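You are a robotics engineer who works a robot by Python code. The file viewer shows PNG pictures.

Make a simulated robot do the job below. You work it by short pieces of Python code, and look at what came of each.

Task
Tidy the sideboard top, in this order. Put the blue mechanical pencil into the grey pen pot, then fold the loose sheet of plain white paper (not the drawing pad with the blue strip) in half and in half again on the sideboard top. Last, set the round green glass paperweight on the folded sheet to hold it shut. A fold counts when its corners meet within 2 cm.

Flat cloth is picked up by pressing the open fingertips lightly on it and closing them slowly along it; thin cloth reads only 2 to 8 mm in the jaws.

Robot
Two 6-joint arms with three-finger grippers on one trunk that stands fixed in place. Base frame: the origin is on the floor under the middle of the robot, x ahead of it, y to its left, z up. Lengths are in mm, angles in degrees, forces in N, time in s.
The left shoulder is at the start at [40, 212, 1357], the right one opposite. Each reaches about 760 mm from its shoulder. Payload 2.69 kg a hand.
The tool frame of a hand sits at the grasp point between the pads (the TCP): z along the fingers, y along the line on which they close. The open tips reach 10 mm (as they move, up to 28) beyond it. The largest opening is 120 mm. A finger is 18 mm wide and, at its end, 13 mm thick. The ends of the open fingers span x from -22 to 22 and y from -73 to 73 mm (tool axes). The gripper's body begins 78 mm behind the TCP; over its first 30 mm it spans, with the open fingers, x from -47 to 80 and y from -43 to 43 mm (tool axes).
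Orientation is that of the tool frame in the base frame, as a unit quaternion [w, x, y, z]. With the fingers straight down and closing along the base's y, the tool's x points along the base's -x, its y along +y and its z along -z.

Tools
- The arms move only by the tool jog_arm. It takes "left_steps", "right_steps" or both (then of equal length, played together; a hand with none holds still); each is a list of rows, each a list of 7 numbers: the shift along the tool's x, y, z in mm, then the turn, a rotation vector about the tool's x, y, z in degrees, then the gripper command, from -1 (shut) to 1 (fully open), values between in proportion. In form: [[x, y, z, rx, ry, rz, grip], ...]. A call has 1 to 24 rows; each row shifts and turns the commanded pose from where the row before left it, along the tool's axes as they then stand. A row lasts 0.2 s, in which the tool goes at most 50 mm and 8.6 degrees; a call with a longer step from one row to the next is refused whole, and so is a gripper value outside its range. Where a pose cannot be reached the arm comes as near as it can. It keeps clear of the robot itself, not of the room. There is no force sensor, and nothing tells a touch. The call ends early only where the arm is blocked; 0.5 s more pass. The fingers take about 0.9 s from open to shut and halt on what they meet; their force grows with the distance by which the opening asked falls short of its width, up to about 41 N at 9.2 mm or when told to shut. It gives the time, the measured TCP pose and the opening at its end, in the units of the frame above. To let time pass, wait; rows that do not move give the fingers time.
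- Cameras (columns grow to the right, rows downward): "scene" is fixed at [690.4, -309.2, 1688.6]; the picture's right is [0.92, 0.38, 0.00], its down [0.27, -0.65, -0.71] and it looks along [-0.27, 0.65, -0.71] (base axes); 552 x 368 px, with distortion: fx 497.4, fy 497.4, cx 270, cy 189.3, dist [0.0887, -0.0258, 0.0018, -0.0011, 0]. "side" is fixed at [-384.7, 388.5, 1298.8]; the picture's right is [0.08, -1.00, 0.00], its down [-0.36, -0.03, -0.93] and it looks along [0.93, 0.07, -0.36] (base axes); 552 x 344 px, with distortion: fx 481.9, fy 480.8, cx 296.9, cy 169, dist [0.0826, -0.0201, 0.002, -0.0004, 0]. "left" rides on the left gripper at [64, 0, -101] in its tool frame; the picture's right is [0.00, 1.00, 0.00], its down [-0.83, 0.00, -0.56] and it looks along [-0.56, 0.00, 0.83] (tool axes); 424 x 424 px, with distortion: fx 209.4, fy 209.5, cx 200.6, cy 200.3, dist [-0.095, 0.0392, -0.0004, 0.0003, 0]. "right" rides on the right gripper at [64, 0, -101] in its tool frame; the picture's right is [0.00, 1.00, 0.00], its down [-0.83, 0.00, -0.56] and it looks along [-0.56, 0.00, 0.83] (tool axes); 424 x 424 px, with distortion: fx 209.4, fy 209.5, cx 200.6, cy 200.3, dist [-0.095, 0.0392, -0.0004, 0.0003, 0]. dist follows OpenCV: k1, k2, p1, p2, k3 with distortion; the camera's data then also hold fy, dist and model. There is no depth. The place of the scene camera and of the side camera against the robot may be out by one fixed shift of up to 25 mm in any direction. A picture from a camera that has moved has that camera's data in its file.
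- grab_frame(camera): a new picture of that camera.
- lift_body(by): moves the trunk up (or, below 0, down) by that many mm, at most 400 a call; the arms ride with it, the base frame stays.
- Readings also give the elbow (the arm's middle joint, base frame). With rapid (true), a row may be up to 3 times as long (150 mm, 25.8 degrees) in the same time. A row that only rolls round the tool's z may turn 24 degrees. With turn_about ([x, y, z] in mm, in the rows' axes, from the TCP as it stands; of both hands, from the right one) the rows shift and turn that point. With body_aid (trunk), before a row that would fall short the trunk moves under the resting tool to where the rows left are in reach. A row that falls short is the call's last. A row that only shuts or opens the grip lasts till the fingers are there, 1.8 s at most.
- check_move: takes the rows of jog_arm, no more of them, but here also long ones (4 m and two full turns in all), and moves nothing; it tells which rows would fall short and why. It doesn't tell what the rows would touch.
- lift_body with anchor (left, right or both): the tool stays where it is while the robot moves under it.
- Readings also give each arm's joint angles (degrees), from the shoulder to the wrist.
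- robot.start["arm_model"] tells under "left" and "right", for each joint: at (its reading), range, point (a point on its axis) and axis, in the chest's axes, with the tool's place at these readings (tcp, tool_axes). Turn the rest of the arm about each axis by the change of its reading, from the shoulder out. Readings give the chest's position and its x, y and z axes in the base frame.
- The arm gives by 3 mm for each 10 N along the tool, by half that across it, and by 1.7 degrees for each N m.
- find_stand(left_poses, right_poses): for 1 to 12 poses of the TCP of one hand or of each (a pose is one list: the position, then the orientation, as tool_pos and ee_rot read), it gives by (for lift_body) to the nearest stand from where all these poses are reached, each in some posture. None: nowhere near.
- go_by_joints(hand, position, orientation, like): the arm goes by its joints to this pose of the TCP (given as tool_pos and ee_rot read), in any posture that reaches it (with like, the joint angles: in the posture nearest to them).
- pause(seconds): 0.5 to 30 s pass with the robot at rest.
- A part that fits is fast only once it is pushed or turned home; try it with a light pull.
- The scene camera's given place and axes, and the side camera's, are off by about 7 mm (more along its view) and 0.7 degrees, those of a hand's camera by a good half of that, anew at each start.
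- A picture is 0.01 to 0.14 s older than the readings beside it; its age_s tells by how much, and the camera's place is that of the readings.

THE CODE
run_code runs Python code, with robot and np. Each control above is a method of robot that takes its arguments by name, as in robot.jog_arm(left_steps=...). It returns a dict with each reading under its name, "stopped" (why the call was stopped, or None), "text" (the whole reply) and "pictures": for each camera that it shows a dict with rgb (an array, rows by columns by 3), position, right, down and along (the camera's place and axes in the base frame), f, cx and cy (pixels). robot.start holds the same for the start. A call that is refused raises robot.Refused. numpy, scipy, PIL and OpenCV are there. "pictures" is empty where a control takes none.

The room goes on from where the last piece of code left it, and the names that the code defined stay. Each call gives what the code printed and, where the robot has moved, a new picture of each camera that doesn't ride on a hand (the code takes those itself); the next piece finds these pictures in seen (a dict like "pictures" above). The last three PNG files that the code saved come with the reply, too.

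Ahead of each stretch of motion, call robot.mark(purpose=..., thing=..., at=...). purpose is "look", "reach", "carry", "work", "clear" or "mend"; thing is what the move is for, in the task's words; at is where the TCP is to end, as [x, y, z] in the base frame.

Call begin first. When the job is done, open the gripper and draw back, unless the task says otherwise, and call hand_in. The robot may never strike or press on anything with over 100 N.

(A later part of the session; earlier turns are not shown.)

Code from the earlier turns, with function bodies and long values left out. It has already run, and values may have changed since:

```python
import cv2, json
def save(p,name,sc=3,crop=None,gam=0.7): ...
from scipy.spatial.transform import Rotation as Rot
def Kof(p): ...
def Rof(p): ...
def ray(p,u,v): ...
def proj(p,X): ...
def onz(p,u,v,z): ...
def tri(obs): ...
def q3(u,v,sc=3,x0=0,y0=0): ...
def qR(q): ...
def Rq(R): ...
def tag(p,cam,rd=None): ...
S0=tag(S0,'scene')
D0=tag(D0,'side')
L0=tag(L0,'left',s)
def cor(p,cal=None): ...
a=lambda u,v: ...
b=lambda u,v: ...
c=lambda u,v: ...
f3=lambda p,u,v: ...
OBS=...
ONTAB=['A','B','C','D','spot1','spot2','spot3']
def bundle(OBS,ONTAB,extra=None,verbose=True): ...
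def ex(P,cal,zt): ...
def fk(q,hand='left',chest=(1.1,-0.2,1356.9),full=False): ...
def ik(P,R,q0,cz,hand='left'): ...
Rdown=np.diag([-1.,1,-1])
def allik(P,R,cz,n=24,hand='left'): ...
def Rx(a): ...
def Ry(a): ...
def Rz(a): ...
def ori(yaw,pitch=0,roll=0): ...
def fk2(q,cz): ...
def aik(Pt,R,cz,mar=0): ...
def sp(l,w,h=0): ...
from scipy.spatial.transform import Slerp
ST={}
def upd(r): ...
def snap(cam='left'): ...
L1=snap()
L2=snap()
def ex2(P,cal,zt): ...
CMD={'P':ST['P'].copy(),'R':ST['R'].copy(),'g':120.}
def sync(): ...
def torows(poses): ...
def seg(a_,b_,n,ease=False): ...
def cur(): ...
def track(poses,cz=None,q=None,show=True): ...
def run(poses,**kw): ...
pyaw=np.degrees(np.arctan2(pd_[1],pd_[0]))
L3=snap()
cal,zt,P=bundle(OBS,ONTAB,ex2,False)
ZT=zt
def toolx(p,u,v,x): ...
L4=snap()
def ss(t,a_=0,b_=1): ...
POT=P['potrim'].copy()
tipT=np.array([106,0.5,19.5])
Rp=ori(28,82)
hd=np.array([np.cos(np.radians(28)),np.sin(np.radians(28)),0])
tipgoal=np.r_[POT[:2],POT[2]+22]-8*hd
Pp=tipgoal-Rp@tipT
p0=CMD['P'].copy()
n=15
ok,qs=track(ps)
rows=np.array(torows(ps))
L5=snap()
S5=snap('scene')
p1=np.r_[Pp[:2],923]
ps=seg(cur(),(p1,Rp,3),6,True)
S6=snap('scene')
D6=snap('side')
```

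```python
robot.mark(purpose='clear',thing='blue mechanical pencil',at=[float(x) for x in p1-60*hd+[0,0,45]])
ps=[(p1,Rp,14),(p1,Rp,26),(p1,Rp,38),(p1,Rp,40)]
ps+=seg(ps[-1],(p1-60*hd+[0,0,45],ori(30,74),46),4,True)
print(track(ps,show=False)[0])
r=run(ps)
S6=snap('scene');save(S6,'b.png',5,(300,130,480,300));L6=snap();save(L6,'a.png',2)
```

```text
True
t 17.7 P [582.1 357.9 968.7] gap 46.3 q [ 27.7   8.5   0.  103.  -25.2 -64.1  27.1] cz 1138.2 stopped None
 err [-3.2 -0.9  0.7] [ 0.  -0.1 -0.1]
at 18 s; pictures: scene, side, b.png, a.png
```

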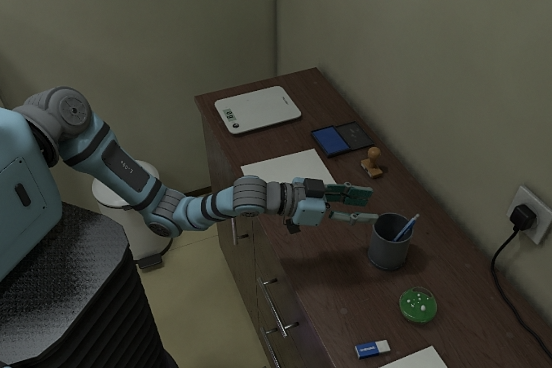

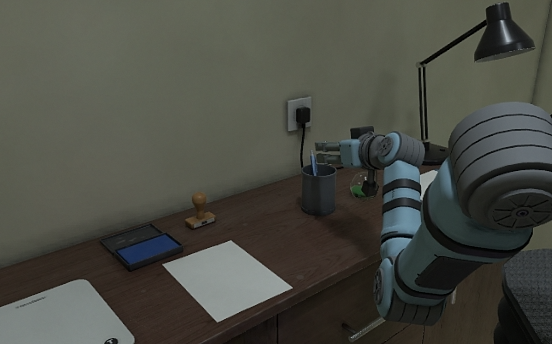

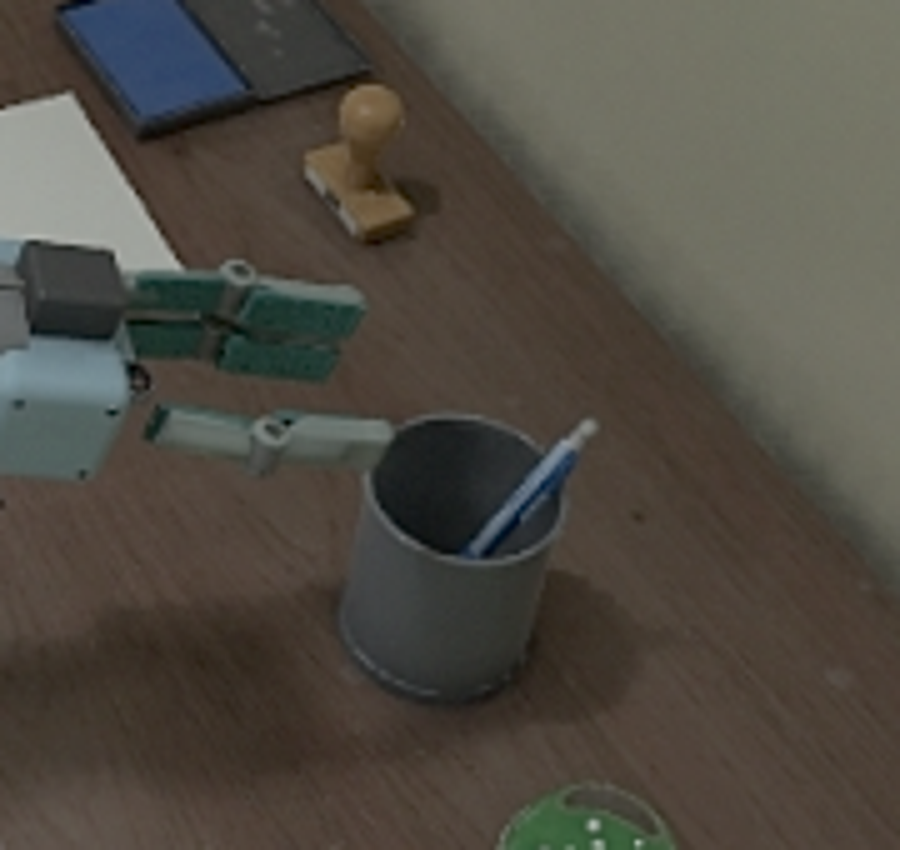

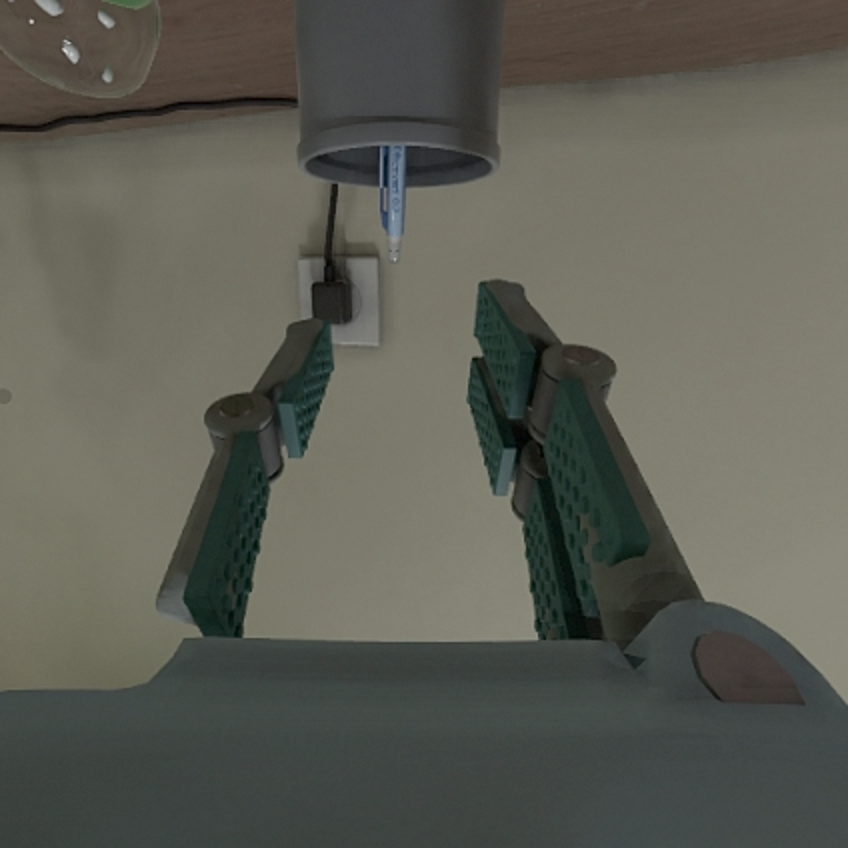

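```python
Cn=(P['A']+P['B']+P['C']+P['D'])/4
eL=(P['C']+P['D']-P['A']-P['B']);eL[2]=0;eL/=np.linalg.norm(eL);eW=np.array([-eL[1],eL[0],0]);syaw=np.degrees(np.arctan2(eL[1],eL[0]));print(Cn,syaw)
def ls(X): d=np.array(X)-np.array([Cn[0],Cn[1],ZT]);return np.array([d@eL,d@eW,d[2]])
for k in 'ABCD': print(k,ls(P[k]))
print('edge',[ls(onz(cor(L0),*c(u,v)[1:],ZT)) for u,v in((720,143),(560,278),(400,440),(290,545))])
print('edge side',[ls(onz(cor(D0),*b(u,v)[1:],ZT)) for u,v in((560,985),(780,878),(1120,710),(1400,572))])
print('pot',ls(P['potrim']),'pw',ls(P['pw']),'eraser',ls(P['eras']),'shoulder',ls([41,212,0]))
print('ink',ls(onz(cor(L1),*q3(958,412),ZT+12)),ls(onz(cor(L1),*q3(1127,412),ZT+12)),'stamp',ls(onz(cor(L1),*q3(818,510),ZT)),'scale',ls(onz(cor(S0),*q3(700,403),ZT+15)),ls(onz(cor(S0),*q3(903,347),ZT+15)))
def rngs(v):
    if not v: return '-'
    o=[];st=v[0]
    for x,y in zip(v,v[1:]+[None]):
        if y!=x+10: o.append(f'{st}-{x}');st=y
    return ','.join(o)
def reach(tip,R,e=27,br=0):
    T=tip-e*R[:,2];return rngs([cz for cz in range(880,1371,10) if any((q[1]<88) if br==0 else (q[1]>92) for q in aik(T,R,cz,2))])
for sg in(90,-90):
  print('sg',sg)
  for l,w,h,tl in[(0,0,0,0),(0,0,60,0),(0,0,120,0),(0,0,120,20),(0,0,110,40),(-40,0,60,50),(-80,0,15,60),(-80,-100,15,60),(-80,-150,15,60),(-40,-100,15,60),(-40,-150,15,60),(-110,-150,10,90),(-110,0,10,90)]:
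    R=Rz(syaw)@Ry(-tl)@Rz(sg)@Rdown;print(l,w,h,tl,reach(sp(l,w,h),R),'|',reach(sp(l,w,h),R,br=1))
```

```text
[354.8 554.5 797.6] 42.21896646207895
A [-105.7   74.2    0.7]
B [-106.2  -74.2    0.3]
C [105.6 -74.4   1.4]
D [106.3  74.4   1.1]
edge [array([-123.4,   20.4,    0. ]), array([-124.2,  -40.5,    0. ]), array([-118.3, -112.9,    0. ]), array([-115.7, -166.2,    0. ])]
edge side [array([-122.9,   38.1,    0. ]), array([-122. ,  -34.2,    0. ]), array([-118.7, -165.3,    0. ]), array([-114.9, -294.5,    0. ])]
pot [ 109.6 -317.1   96.3] pw [  98.1 -459.4   27. ] eraser [ -22.6 -502.9    8.7] shoulder [-462.6  -42.8 -796.7]
ink [120.3  18.3  12. ] [120.3 133.6  12. ] stamp [199.2 -57.5   0. ] scale [-88.7 193.2  15. ] [120.  207.4  15. ]
sg 90
0 0 0 0 1080-1300 | 880-1150
0 0 60 0 1140-1360 | 880-1210
0 0 120 0 1200-1370 | 900-1270
0 0 120 20 1040-1050,1250-1370 | 880-1050,1250-1320
0 0 110 40 1270-1370 | 880-920,1270-1290
-40 0 60 50 1220-1230,1320-1370 | -
-80 0 15 60 1140-1370 | -
-80 -100 15 60 1090-1370 | -
-80 -150 15 60 1060-1370 | -
-40 -100 15 60 1020-1370 | 1020-1080
-40 -150 15 60 980-1370 | -
-110 -150 10 90 990-1320 | -
-110 0 10 90 1010-1320 | -
sg -90
0 0 0 0 1080-1300 | 880-1150
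0 0 60 0 1140-1360 | 880-1210
0 0 120 0 1200-1370 | 900-1270
0 0 120 20 1040-1050,1250-1370 | 880-1050,1250-1320
0 0 110 40 1270-1370 | 880-920,1270-1290
-40 0 60 50 1220-1370 | -
-80 0 15 60 1140-1370 | -
-80 -100 15 60 1090-1370 | -
-80 -150 15 60 1060-1370 | -
-40 -100 15 60 1020-1370 | 1020-1080
-40 -150 15 60 980-1370 | -
-110 -150 10 90 990-1320 | -
-110 0 10 90 1010-1320 | -
at 18 s; pictures: none, as the robot has not moved
```

```python
def ext(g): return 28-(66.5-np.sqrt(66.5**2-(g/2-14.5)**2))
def sori(tl,sg=-90,yaw=None): return Rz(syaw if yaw is None else yaw)@Ry(-tl)@Rz(sg)@Rdown
sync()
G0=66
Pg=sp(0,0,ext(G0)+35);Rs=sori(0)
p0,R0_,g0=cur();n=15;ps=[];sl=Slerp([0,1],Rot.from_matrix([R0_,Rs]))
for i in range(1,n+1):
    t=i/n;k=.3*ss(t)+.7*t;kk=.7*ss(t)+.3*t
    p=p0+(Pg-p0)*kk;p[2]=p0[2]+(Pg[2]-p0[2])*ss(t,0.1,1)
    ps.append((p,sl(k).as_matrix(),g0+(G0-g0)*t))
ok,qs=track(ps);rows=np.array(torows(ps));print(ok,np.linalg.norm(rows[:,:3],axis=1).max(),np.linalg.norm(rows[:,3:6],axis=1).max())
print(robot.check_move(left_steps=torows(ps))['text'])
```

```text
0 [575.5 363.6 968.7] [ 27.5  12.8   0.  105.9 -17.  -68.7  22.1] dq 8 elb z 897
1 [565.3 372.5 968.3] [ 27.3  18.3   0.  108.6  -8.  -73.8  18.2] dq 9 elb z 904
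2 [551.9 384.  964.9] [ 26.6  25.2   0.  110.6   2.1 -78.2  15.6] dq 10 elb z 914
3 [536.  397.8 958.6] [ 25.3  33.2   0.  111.6  13.1 -80.8  13.8] dq 11 elb z 928
4 [518.1 413.2 950.1] [ 23.3  41.8   0.  111.4  24.5 -81.2  11.8] dq 11 elb z 948
5 [498.8 429.9 939.8] [ 20.8  50.2   0.  109.8  35.9 -79.9   8.5] dq 11 elb z 972
6 [478.7 447.4 928.2] [ 17.8  57.7   0.  107.   46.5 -77.7   3.2] dq 11 elb z 998
7 [458.2 465.1 916. ] [ 15.1  63.6   0.  103.1  55.9 -76.3  -4.4] dq 9 elb z 1020
8 [438.1 482.5 903.6] [ 13.4  67.4   0.   98.6  63.2 -76.9 -13.7] dq 9 elb z 1035
9 [418.8 499.2 891.7] [ 13.4  68.7   0.   93.5  67.5 -80.2 -23.7] dq 10 elb z 1041
10 [400.9 514.7 880.7] [ 15.2  68.    0.   88.2  68.5 -85.6 -33.5] dq 10 elb z 1040
11 [385.  528.4 871.2] [ 18.2  66.2   0.   83.   66.6 -91.9 -42.7] dq 9 elb z 1034
12 [371.6 540.  863.7] [ 21.8  63.8   0.   78.1  62.6 -98.  -51.2] dq 9 elb z 1028
13 [361.4 548.8 858.9] [  25.7   61.3    0.    73.7   57.3 -103.4  -59. ] dq 8 elb z 1023
14 [354.8 554.5 857.1] [  29.7   58.7    0.    69.9   51.3 -108.1  -65.8] dq 7 elb z 1020
True 29.65512835056583 7.902012148401372
every row is in reach
at 18 s; pictures: scene, side
```

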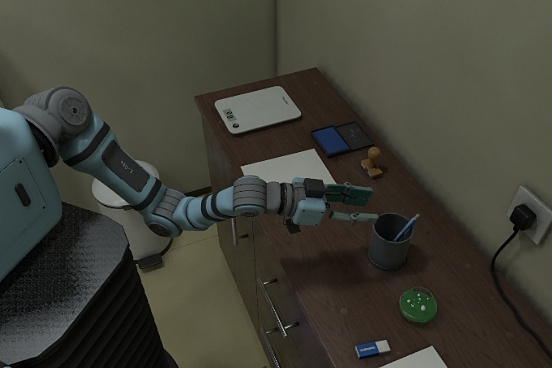

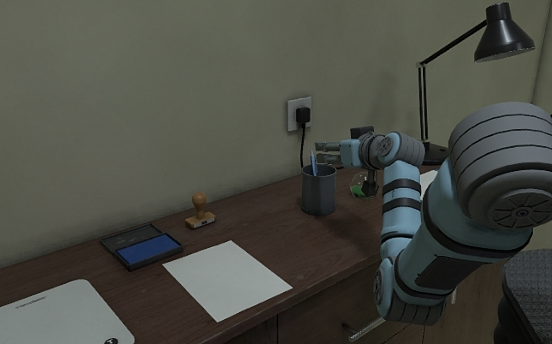

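```python
robot.mark(purpose='reach',thing='loose sheet of white paper',at=[float(x) for x in sp(0,0,ext(G0))])
r=run(ps)
L7=snap();save(L7,'a.png',3)
```

```text
t 21.1 P [354.6 554.2 854.5] gap 66.6 q [  29.9   58.3    0.    69.5   50.9 -108.   -65.8] cz 1138.2 stopped None
 err [-0.2 -0.3 -2.6] [-0.1  0.   0.2]
at 21 s; pictures: scene, side, a.png
```

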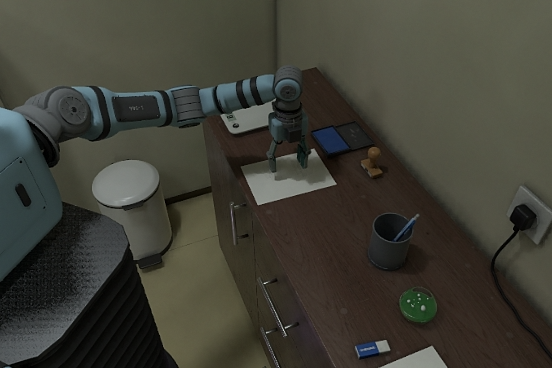

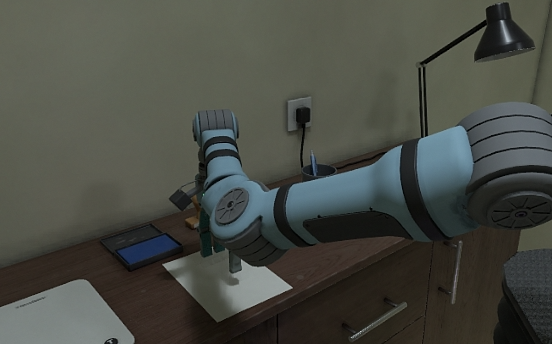

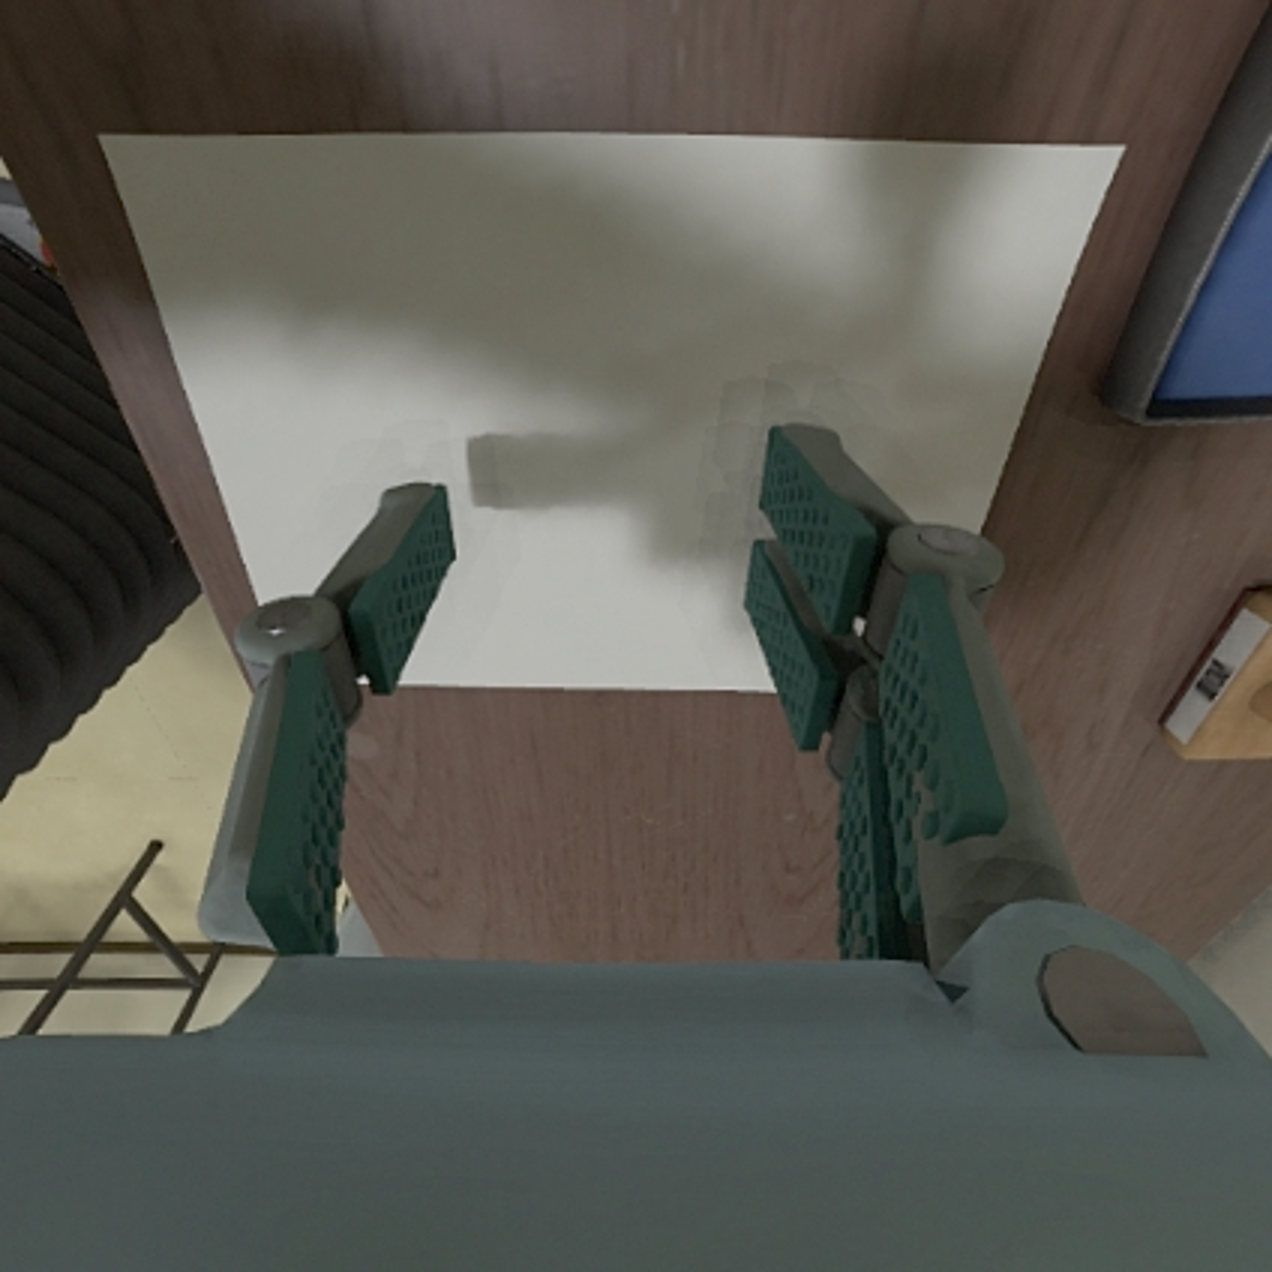

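```python
OBS['A']+=[f3(L7,98,134)];OBS['D']+=[f3(L7,1127,146)];OBS['spot1']+=[f3(L7,359,748)]
cal,zt,P=bundle(OBS,ONTAB,ex2,True);CAL=cal;ZT=zt
for e in['AB','BC','CD','DA']: print(e,np.linalg.norm(P[e[0]]-P[e[1]]))
for (u,v),x in(((773,428),22),((445,486),9),((753,543),-4),((455,555),-9)): print(toolx(L7,*q3(u,v),x))
print(toolx(L7,*q3(946,541),23.9),toolx(L7,*q3(285,616),10.9))
for z in (796,798,800):
    A_,D_=onz(cor(L7),*q3(98,134),z),onz(cor(L7),*q3(1127,146),z);print(z,np.linalg.norm(A_-D_),L7['tR'].T@(A_-L7['tp']),L7['tR'].T@(D_-L7['tp']),L7['tR'].T@(onz(cor(L7),*q3(600,688),z)-L7['tp']))
```

```text
A [225.9 538.4 798.6] [0.5, 0.4, 0.4, 0.2]
B [325.9 428.5 797.8] [0.3, 0.2, 0.1]
C [482.7 570.2 798.5] [0.2, 0.1, 0.5, 0.5, 0.4]
D [383.7 680.8 798.6] [0.4, 0.3, 0.2, 1.0, 0.2]
spot1 [359.2 418.3 797.8] [0.2, 0.5, 0.1, 0.2]
spot2 [556.3 552.7 797.1] [0.4, 0.5, 0.3, 0.3, 0.9]
spot3 [603.7 227.9 796.8] [0.3, 0.5, 0.4, 0.2, 1.0]
pgrip [483.9 393.1 803.6] [0.3, 0.0, 0.3, 0.2, 1.3, 0.9]
pend [548.4 450.2 801.6] [0.6, 0.8, 0.5, 0.1, 0.7, 1.2]
ptip [445.2 358.6 802.5] [0.8, 0.4]
potrim [648.6 393.8 893.2] [0.8, 0.6, 0.2, 0.8]
pw [735.5 280.9 824. ] [0.6, 0.7, 0.6, 2.5, 0.5]
padc [777.5 218.  802.1] [0.4, 0.1, 0.1, 0.5]
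pad2 [821.  -35.3 798.4] [0.5, 0.6, 0.2]
pad3 [925.9  69.7 800.8] [0.8, 1.2, 0.6]
eras [675.4 167.7 805.7] [0.6, 0.7, 0.6, 0.8]
lampbtn [1063.9   25.6  814.8] [0.2, 0.2]
pin1 [ 275.   287.6 1170.4] [0.1, 0.1]
pin2 [ 261.8  433.2 1170.6] [0.5, 0.1]
knot [720.8 494.  797. ] [0.4, 0.8, 0.4, 0.3, 0.2]
shift [ -0.5 -14.7  -5.3] zt 797.4364381981652 +- 1.050675002491046
scene [-5.22, 11.68, -3.61, 0.04, -0.83, 0.46]
side [17.75, 6.7, 0.16, 0.02, 0.48, 0.11]
left [-1.61, 1.18, 4.69, 0.3, 0.14, -0.36]
right [0.77, -0.76, 1.73, 0.28, -0.14, 0.02]
AB 148.60639798561166
BC 211.3996092490562
CD 148.4804405874386
DA 212.58206400244407
[22.  34.  27.6]
[  9.  -35.3  27.4]
[-4.  32.9 26. ]
[ -9.  -35.6  29. ]
[ 23.9  45.3 -25.5] [ 10.9 -47.6 -25. ]
796 216.32443819066253 [  75.6 -107.3   58.6] [ 73.9 109.   58.2] [-75.6  -1.9  58.6]
798 213.57676918344 [  75.4 -106.    56.6] [ 73.8 107.6  56.2] [-73.8  -1.8  56.6]
800 210.82910017621748 [  75.2 -104.6   54.6] [ 73.6 106.2  54.2] [-72.1  -1.8  54.6]
at 21 s; pictures: none, as the robot has not moved
```

```python
sync();p0=CMD['P'].copy()
pt=p0+0.8*eL;pt[2]=824.0
ps=[(p0+(pt-p0)*k,Rs,G0) for k in(.3,.6,.8,.92,1)]
r=run(ps)
L8=snap();save(L8,'a.png',3)
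```

```text
t 22.3 P [357.  555.7 827.2] gap 66.6 q [  28.1   56.2    0.    66.9   49.1 -103.9  -67.6] cz 1138.3 stopped None
 err [1.8 1.  3.2] [ 0.   0.  -0.1]
at 22 s; pictures: scene, side, a.png
```

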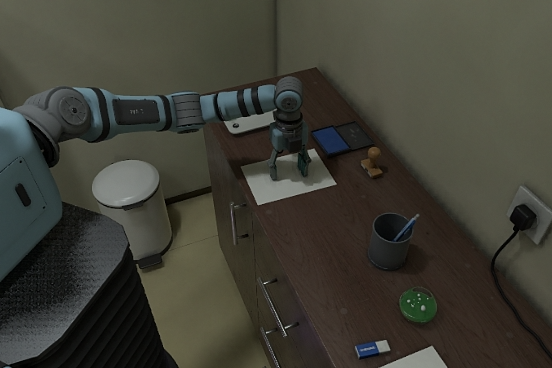

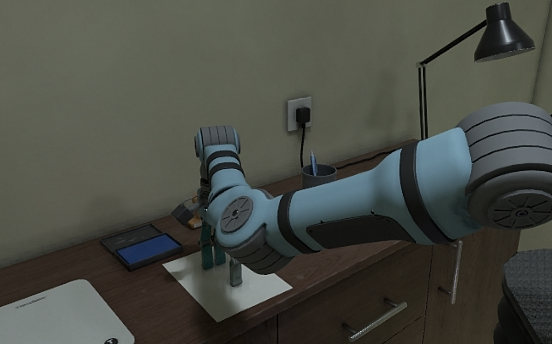

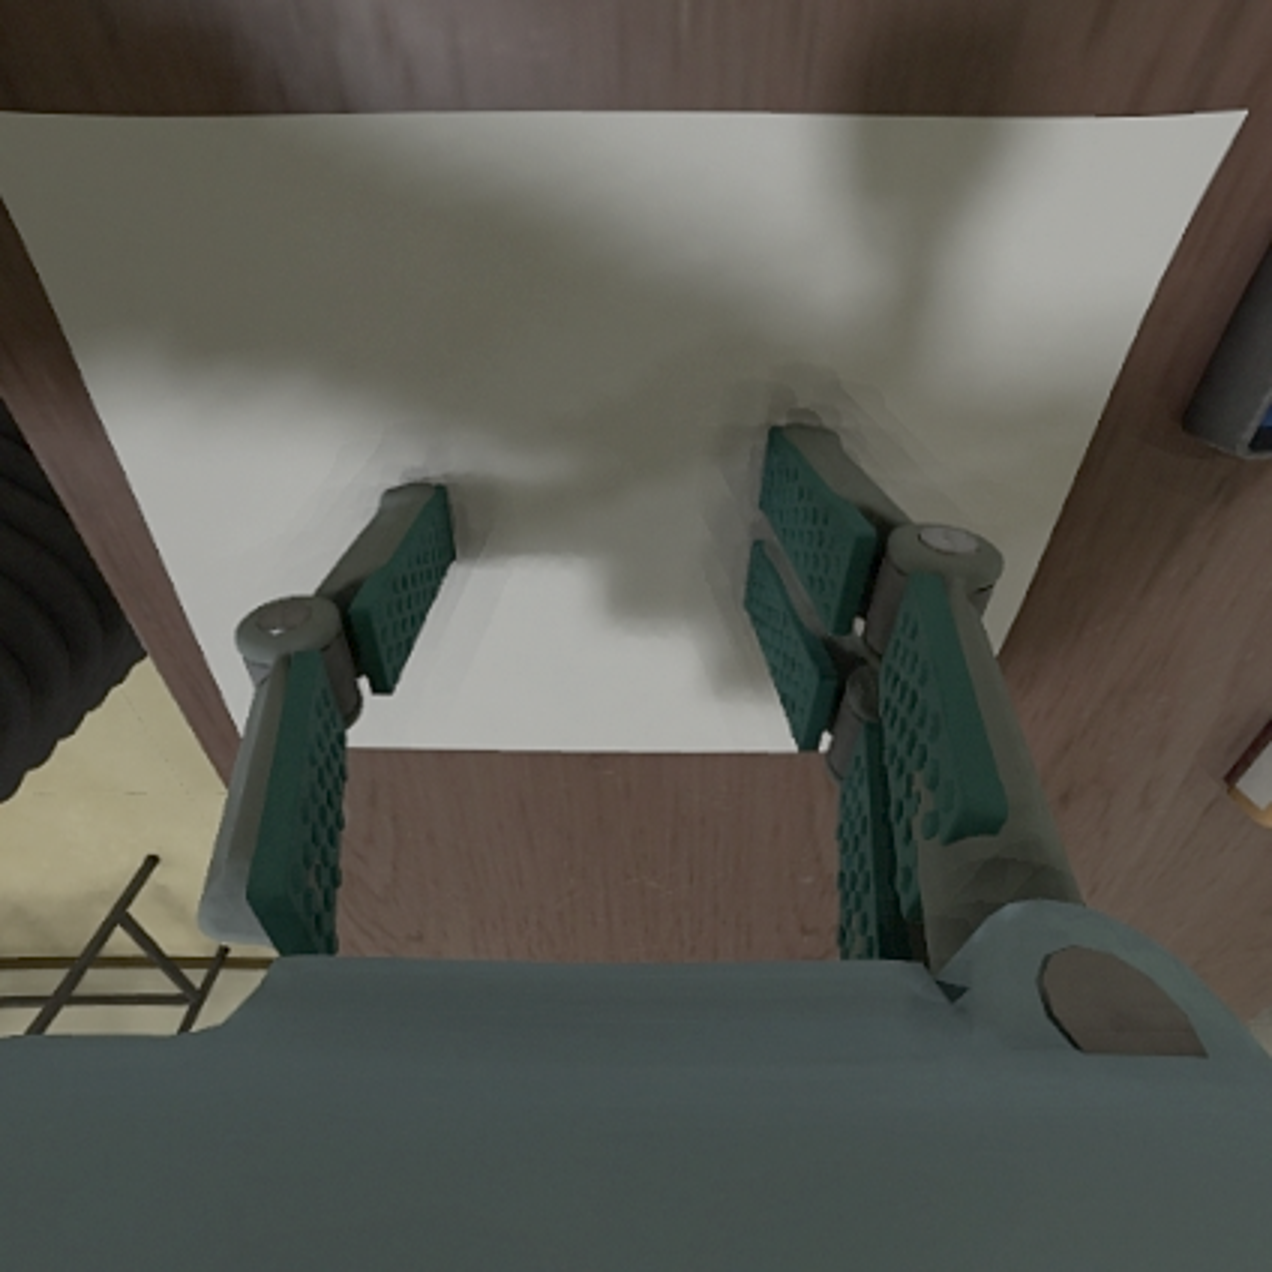

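```python
print(fk2(ST['q'],ST['cz'])[0])
def ortho(p,z,l0=-160,l1=200,w0=-260,w1=160,res=1.0,dP=(0,0,0),q=None):
    q=q or cor(p);q=dict(q);q['position']=q['position']+np.array(dP)
    ll=np.arange(l1,l0,-res);ww=np.arange(w1,w0,-res)
    W,Lm=np.meshgrid(ww,ll);X=np.array([Cn[0],Cn[1],z])+Lm[...,None]*eL+W[...,None]*eW
    cc=(X-q['position'])@Rof(q);x=cc[...,0]/cc[...,2];y=cc[...,1]/cc[...,2];r2=x*x+y*y
    k1,k2,p1,p2,_=q['dist'];f=1+k1*r2+k2*r2*r2
    u=q['f']*(x*f+2*p1*x*y+p2*(r2+2*x*x))+q['cx'];v=q['fy']*(y*f+p1*(r2+2*y*y)+2*p2*x*y)+q['cy']
    bad=(cc[...,2]<5)|(r2>3);u[bad]=-10
    return cv2.remap(p['rgb'],u.astype(np.float32),v.astype(np.float32),cv2.INTER_CUBIC)
def tz(p,u,v,z):
    o,d=ray(cor(p),*q3(u,v));o=p['tR'].T@(o-p['tp']);d=p['tR'].T@d;return o+d*(z-o[2])/d[2]
for z in(25,26,27,28,29,30):
    print(z,'top',tz(L8,620,112,z),'bot',tz(L8,600,751,z),'left',tz(L8,100,428,z),'right',tz(L8,1100,425,z),'W',tz(L8,620,112,z)[0]-tz(L8,600,751,z)[0],'L',tz(L8,1100,425,z)[1]-tz(L8,100,428,z)[1])
for z in(54,55,56,57,58):
    print(z,'W',tz(L7,620,133,z)[0]-tz(L7,600,688,z)[0],'L',tz(L7,1030,400,z)[1]-tz(L7,188,400,z)[1])
save(L8,'a.png',8,(110,125,300,215),1.0)
```

```text
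[357.8 554.1 827.1]
25 top [73.5  0.5 25. ] bot [-69.8  -3.   25. ] left [  23.1 -106.3   25. ] right [ 23.8 100.   25. ] W 143.39301318091938 L 206.3200528384355
26 top [73.6  0.5 26. ] bot [-70.9  -3.   26. ] left [  22.8 -107.2   26. ] right [ 23.5 100.8  26. ] W 144.5629693579005 L 208.00343625369882
27 top [73.7  0.5 27. ] bot [-72.  -3.  27.] left [  22.5 -108.    27. ] right [ 23.2 101.6  27. ] W 145.73292553488164 L 209.6868196689622
28 top [73.8  0.5 28. ] bot [-73.1  -3.   28. ] left [  22.1 -108.9   28. ] right [ 22.9 102.5  28. ] W 146.90288171186273 L 211.37020308422552
29 top [73.9  0.6 29. ] bot [-74.1  -3.   29. ] left [  21.8 -109.7   29. ] right [ 22.6 103.3  29. ] W 148.07283788884388 L 213.05358649948892
30 top [74.   0.6 30. ] bot [-75.2  -3.   30. ] left [  21.5 -110.6   30. ] right [ 22.3 104.1  30. ] W 149.24279406582497 L 214.73696991475222
54 W 146.0862184051892 L 210.12405891089952
55 W 147.04097339039185 L 211.4973369308682
56 W 147.99572837559447 L 212.8706149508369
57 W 148.9504833607971 L 214.24389297080558
58 W 149.9052383459997 L 215.6171709907743
at 22 s; pictures: a.png
```

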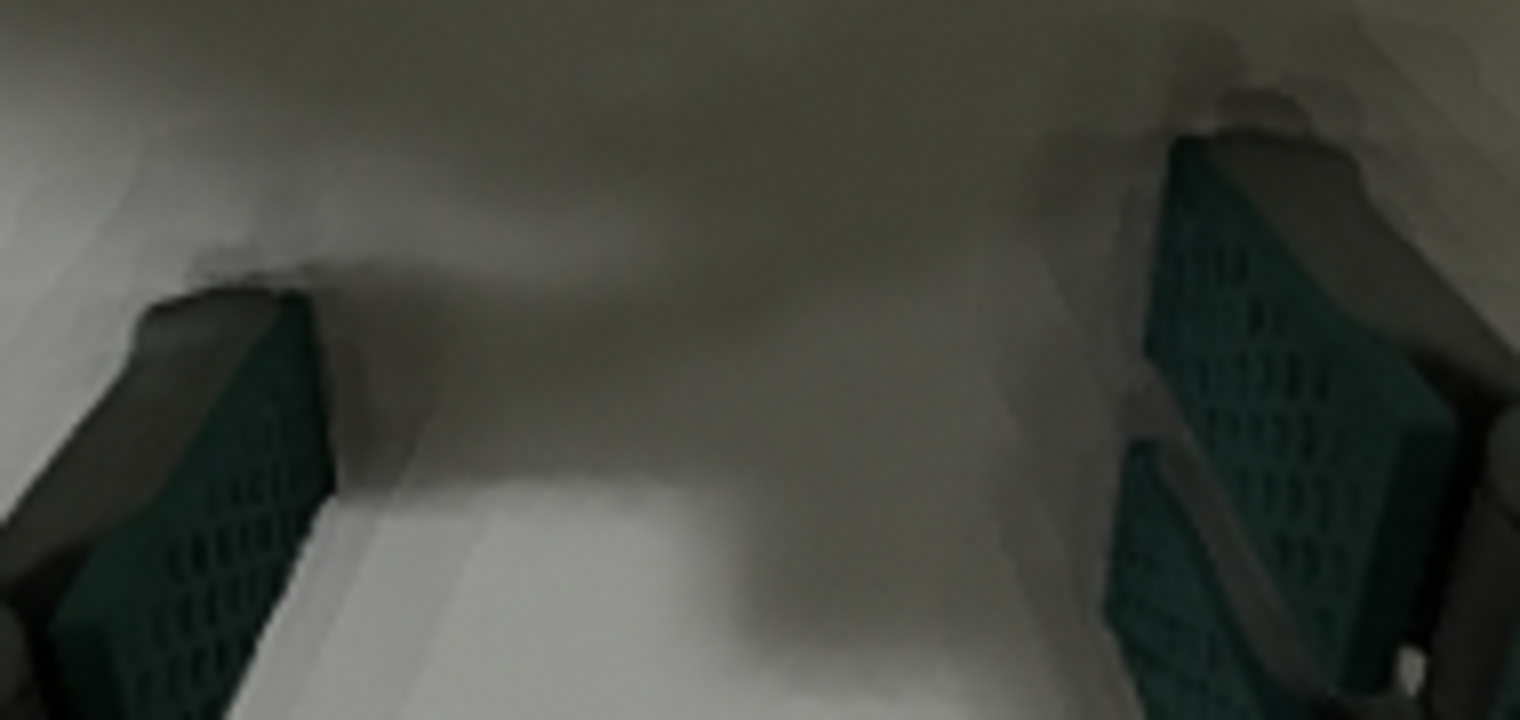

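```python
for nm,p in(('L0',L0),('L1',L1),('L2',L2),('L3',L3),('L4',L4),('L5',L5),('L6',L6),('L7',L7),('L8',L8),('now',snap())):
    print(nm,p['tR'].T@(p['position']-p['tp']),np.round(p['tR'].T@p['along'],3).tolist(),p['age_s'])
print(ST['r']['text'])
```

```text
L0 [  65.2    2.2 -101.1] [-0.557, -0.004, 0.831] 0.116
L1 [  65.2    1.5 -102.3] [-0.557, -0.005, 0.831] 0.096
L2 [  66.6    1.2 -100.4] [-0.558, -0.005, 0.83] 0.109
L3 [  65.     2.3 -101.9] [-0.556, -0.003, 0.831] 0.096
L4 [  65.4    1.2 -102.3] [-0.557, -0.002, 0.831] 0.106
L5 [  64.8    1.2 -102.8] [-0.557, -0.004, 0.831] 0.123
L6 [  64.5    1.4 -102.9] [-0.557, -0.0, 0.831] 0.097
L7 [  65.9    0.7 -102.3] [-0.555, -0.003, 0.832] 0.113
L8 [  64.9   -0.4 -100.8] [-0.557, -0.004, 0.831] 0.103
now [  64.9   -0.4 -100.8] [-0.557, -0.004, 0.831] 0.103
time: 22.3
left_tool_pos: [357.0, 555.7, 827.2]
left_ee_rot: [0.0, 0.406, 0.914, 0.0]
left_finger_gap: 66.6
left_joint angles: [28.1, 56.2, 0.0, 66.9, 49.1, -103.9, -67.6]
left_elbow: [141.4, 460.8, 1008.2]
right_tool_pos: [553.1, -212.3, 916.4]
right_ee_rot: [0.0, 0.0, 1.0, 0.0]
right_finger_gap: 120.2
right_joint angles: [69.4, 0.0, 0.0, 45.5, 0.0, -114.9, 0.0]
right_elbow: [323.5, -211.9, 1063.4]
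left joints allow a turn about the tool's z of: [100.0, -240.0]
trunk travel left (down, up): [-264.0, 234.0]
chest position: [0.9, -0.4, 1138.3]
chest axes: [[1.0, 0.0, -0.0001], [0.0, 1.0, -0.0001], [0.0001, 0.0001, 1.0]]
at 22 s; pictures: none, as the robot has not moved
```

```python
CAMOFF=np.array([65.2,1.3,-101.9])
def snap(cam='left'):
    p=tag(robot.grab_frame(camera=cam)['pictures'][cam],cam,ST['r'])
    if cam=='left':
        p['tp']=p['position']-p['tR']@CAMOFF
    return p
robot.mark(purpose='work',thing='first fold of the sheet',at=[float(x) for x in CMD['P']])
p0=CMD['P'].copy()
ps=[(p0+[0,0,0.3*(ext(g)-ext(66))],Rs,g) for g in(62,58,54,50,46,42,38)]
r=run(ps)
L9=snap();save(L9,'a.png',3);print(L9['tp']);S9=snap('scene');save(S9,'b.png',8,(225,110,365,220))
```

```text
t 30.0 P [357.1 554.6 829.1] gap 38.6 q [  28.4   56.2    0.    67.    48.8 -104.3  -67.5] cz 1138.4 stopped None
 err [ 1.9 -0.1  4.4] [ 0.   0.1 -0.2]
[355.8 553.5 828.8]
at 30 s; pictures: scene, side, a.png, b.png
```

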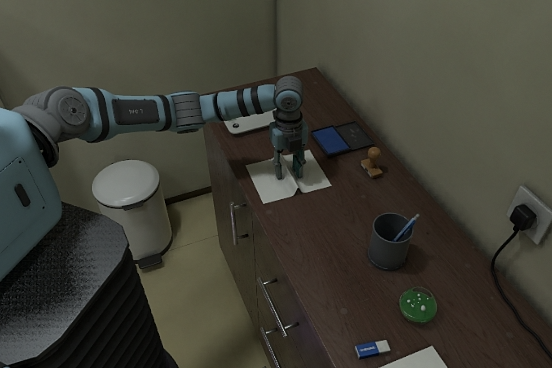

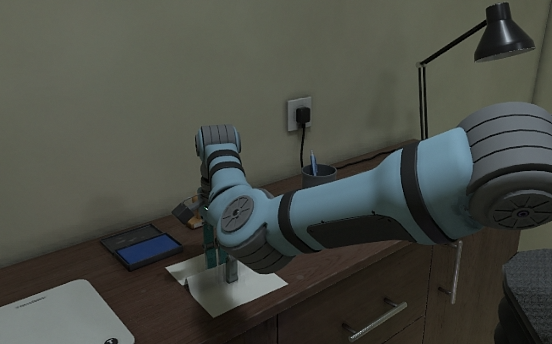

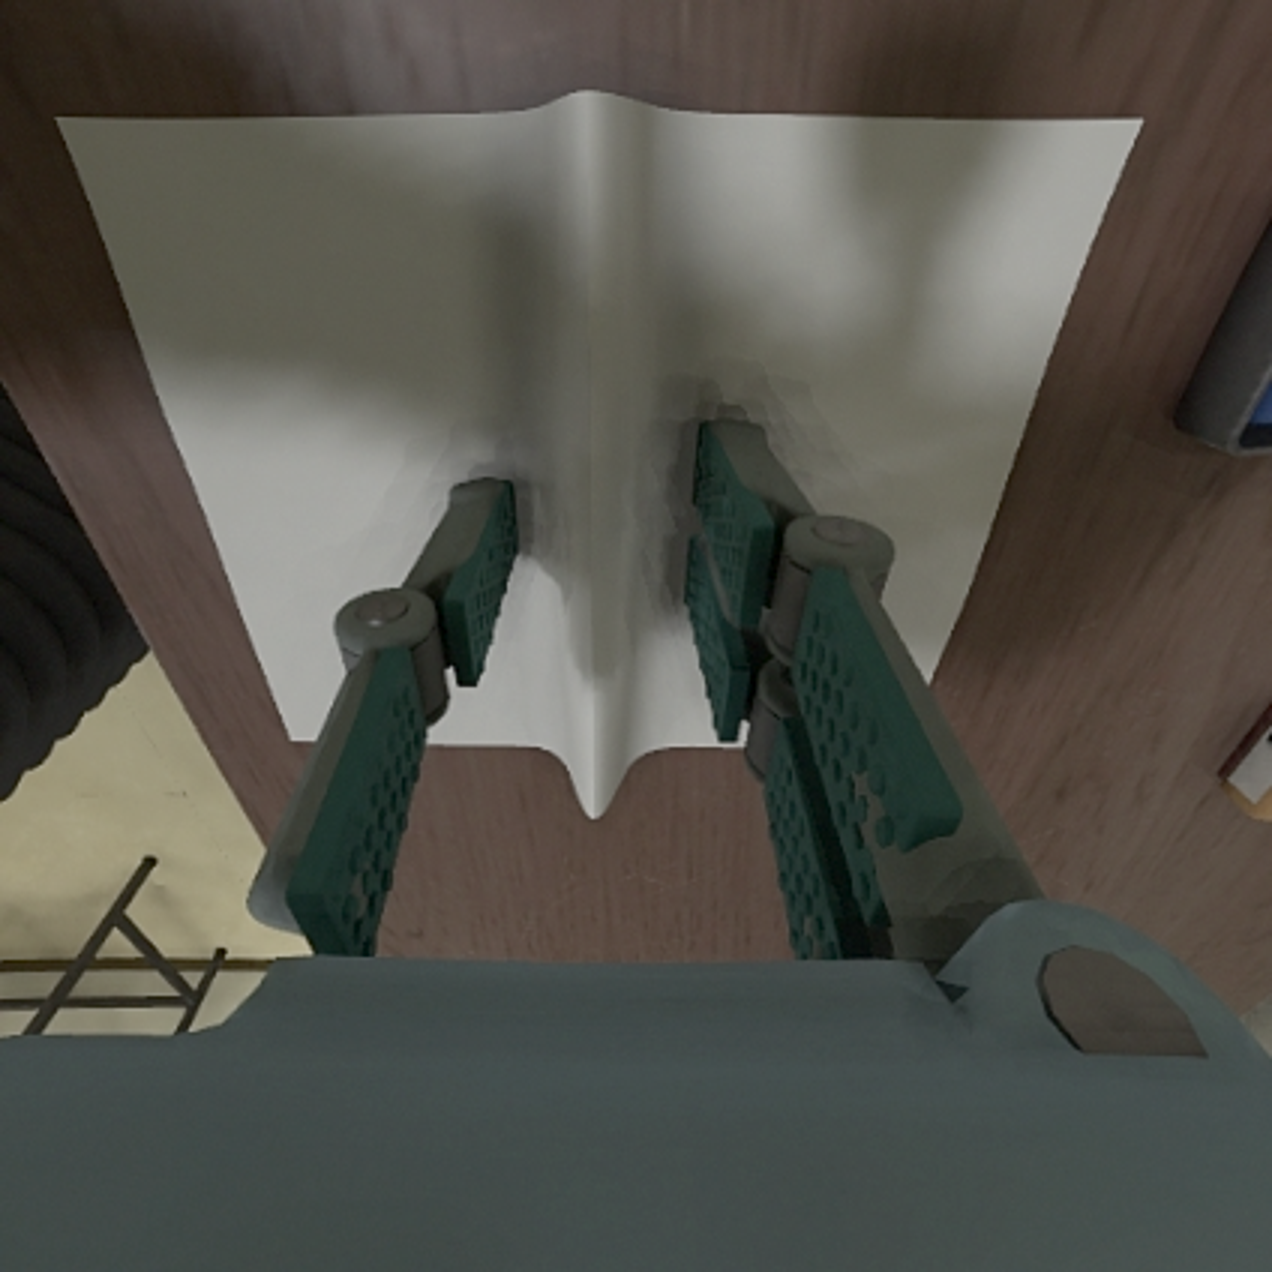

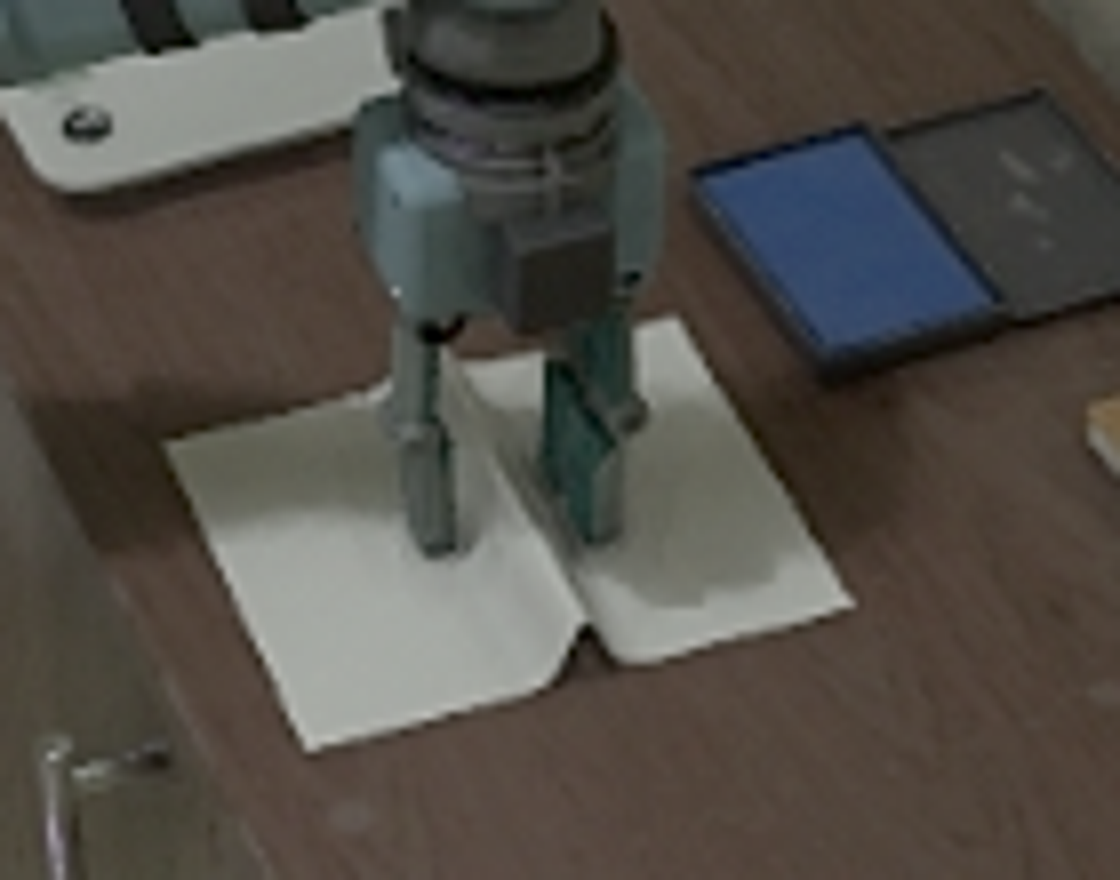

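```python
p0=CMD['P'].copy()
ps=[(p0+[0,0,dz],Rs,g) for g,dz in((34,.6),(30,1.2),(26,1.6),(22,1.8),(18,1.9),(14,2),(10,2),(6,2),(3,2),(0,2),(0,2))]
r=run(ps)
L10=snap();save(L10,'a.png',3);print(L10['tp']);S10=snap('scene');save(S10,'b.png',8,(225,110,365,220));D10=snap('side');save(D10,'c.png',7,(150,200,310,330))
```

```text
t 62.4 P [357.8 554.5 829.9] gap 1.0 q [  28.5   56.1    0.    66.9   48.7 -104.3  -67.6] cz 1138.4 stopped None
 err [ 2.6 -0.2  3.2] [-0.1  0.2 -0.2]
[357.7 551.9 828.2]
at 64 s; pictures: scene, side, a.png, b.png, c.png
```

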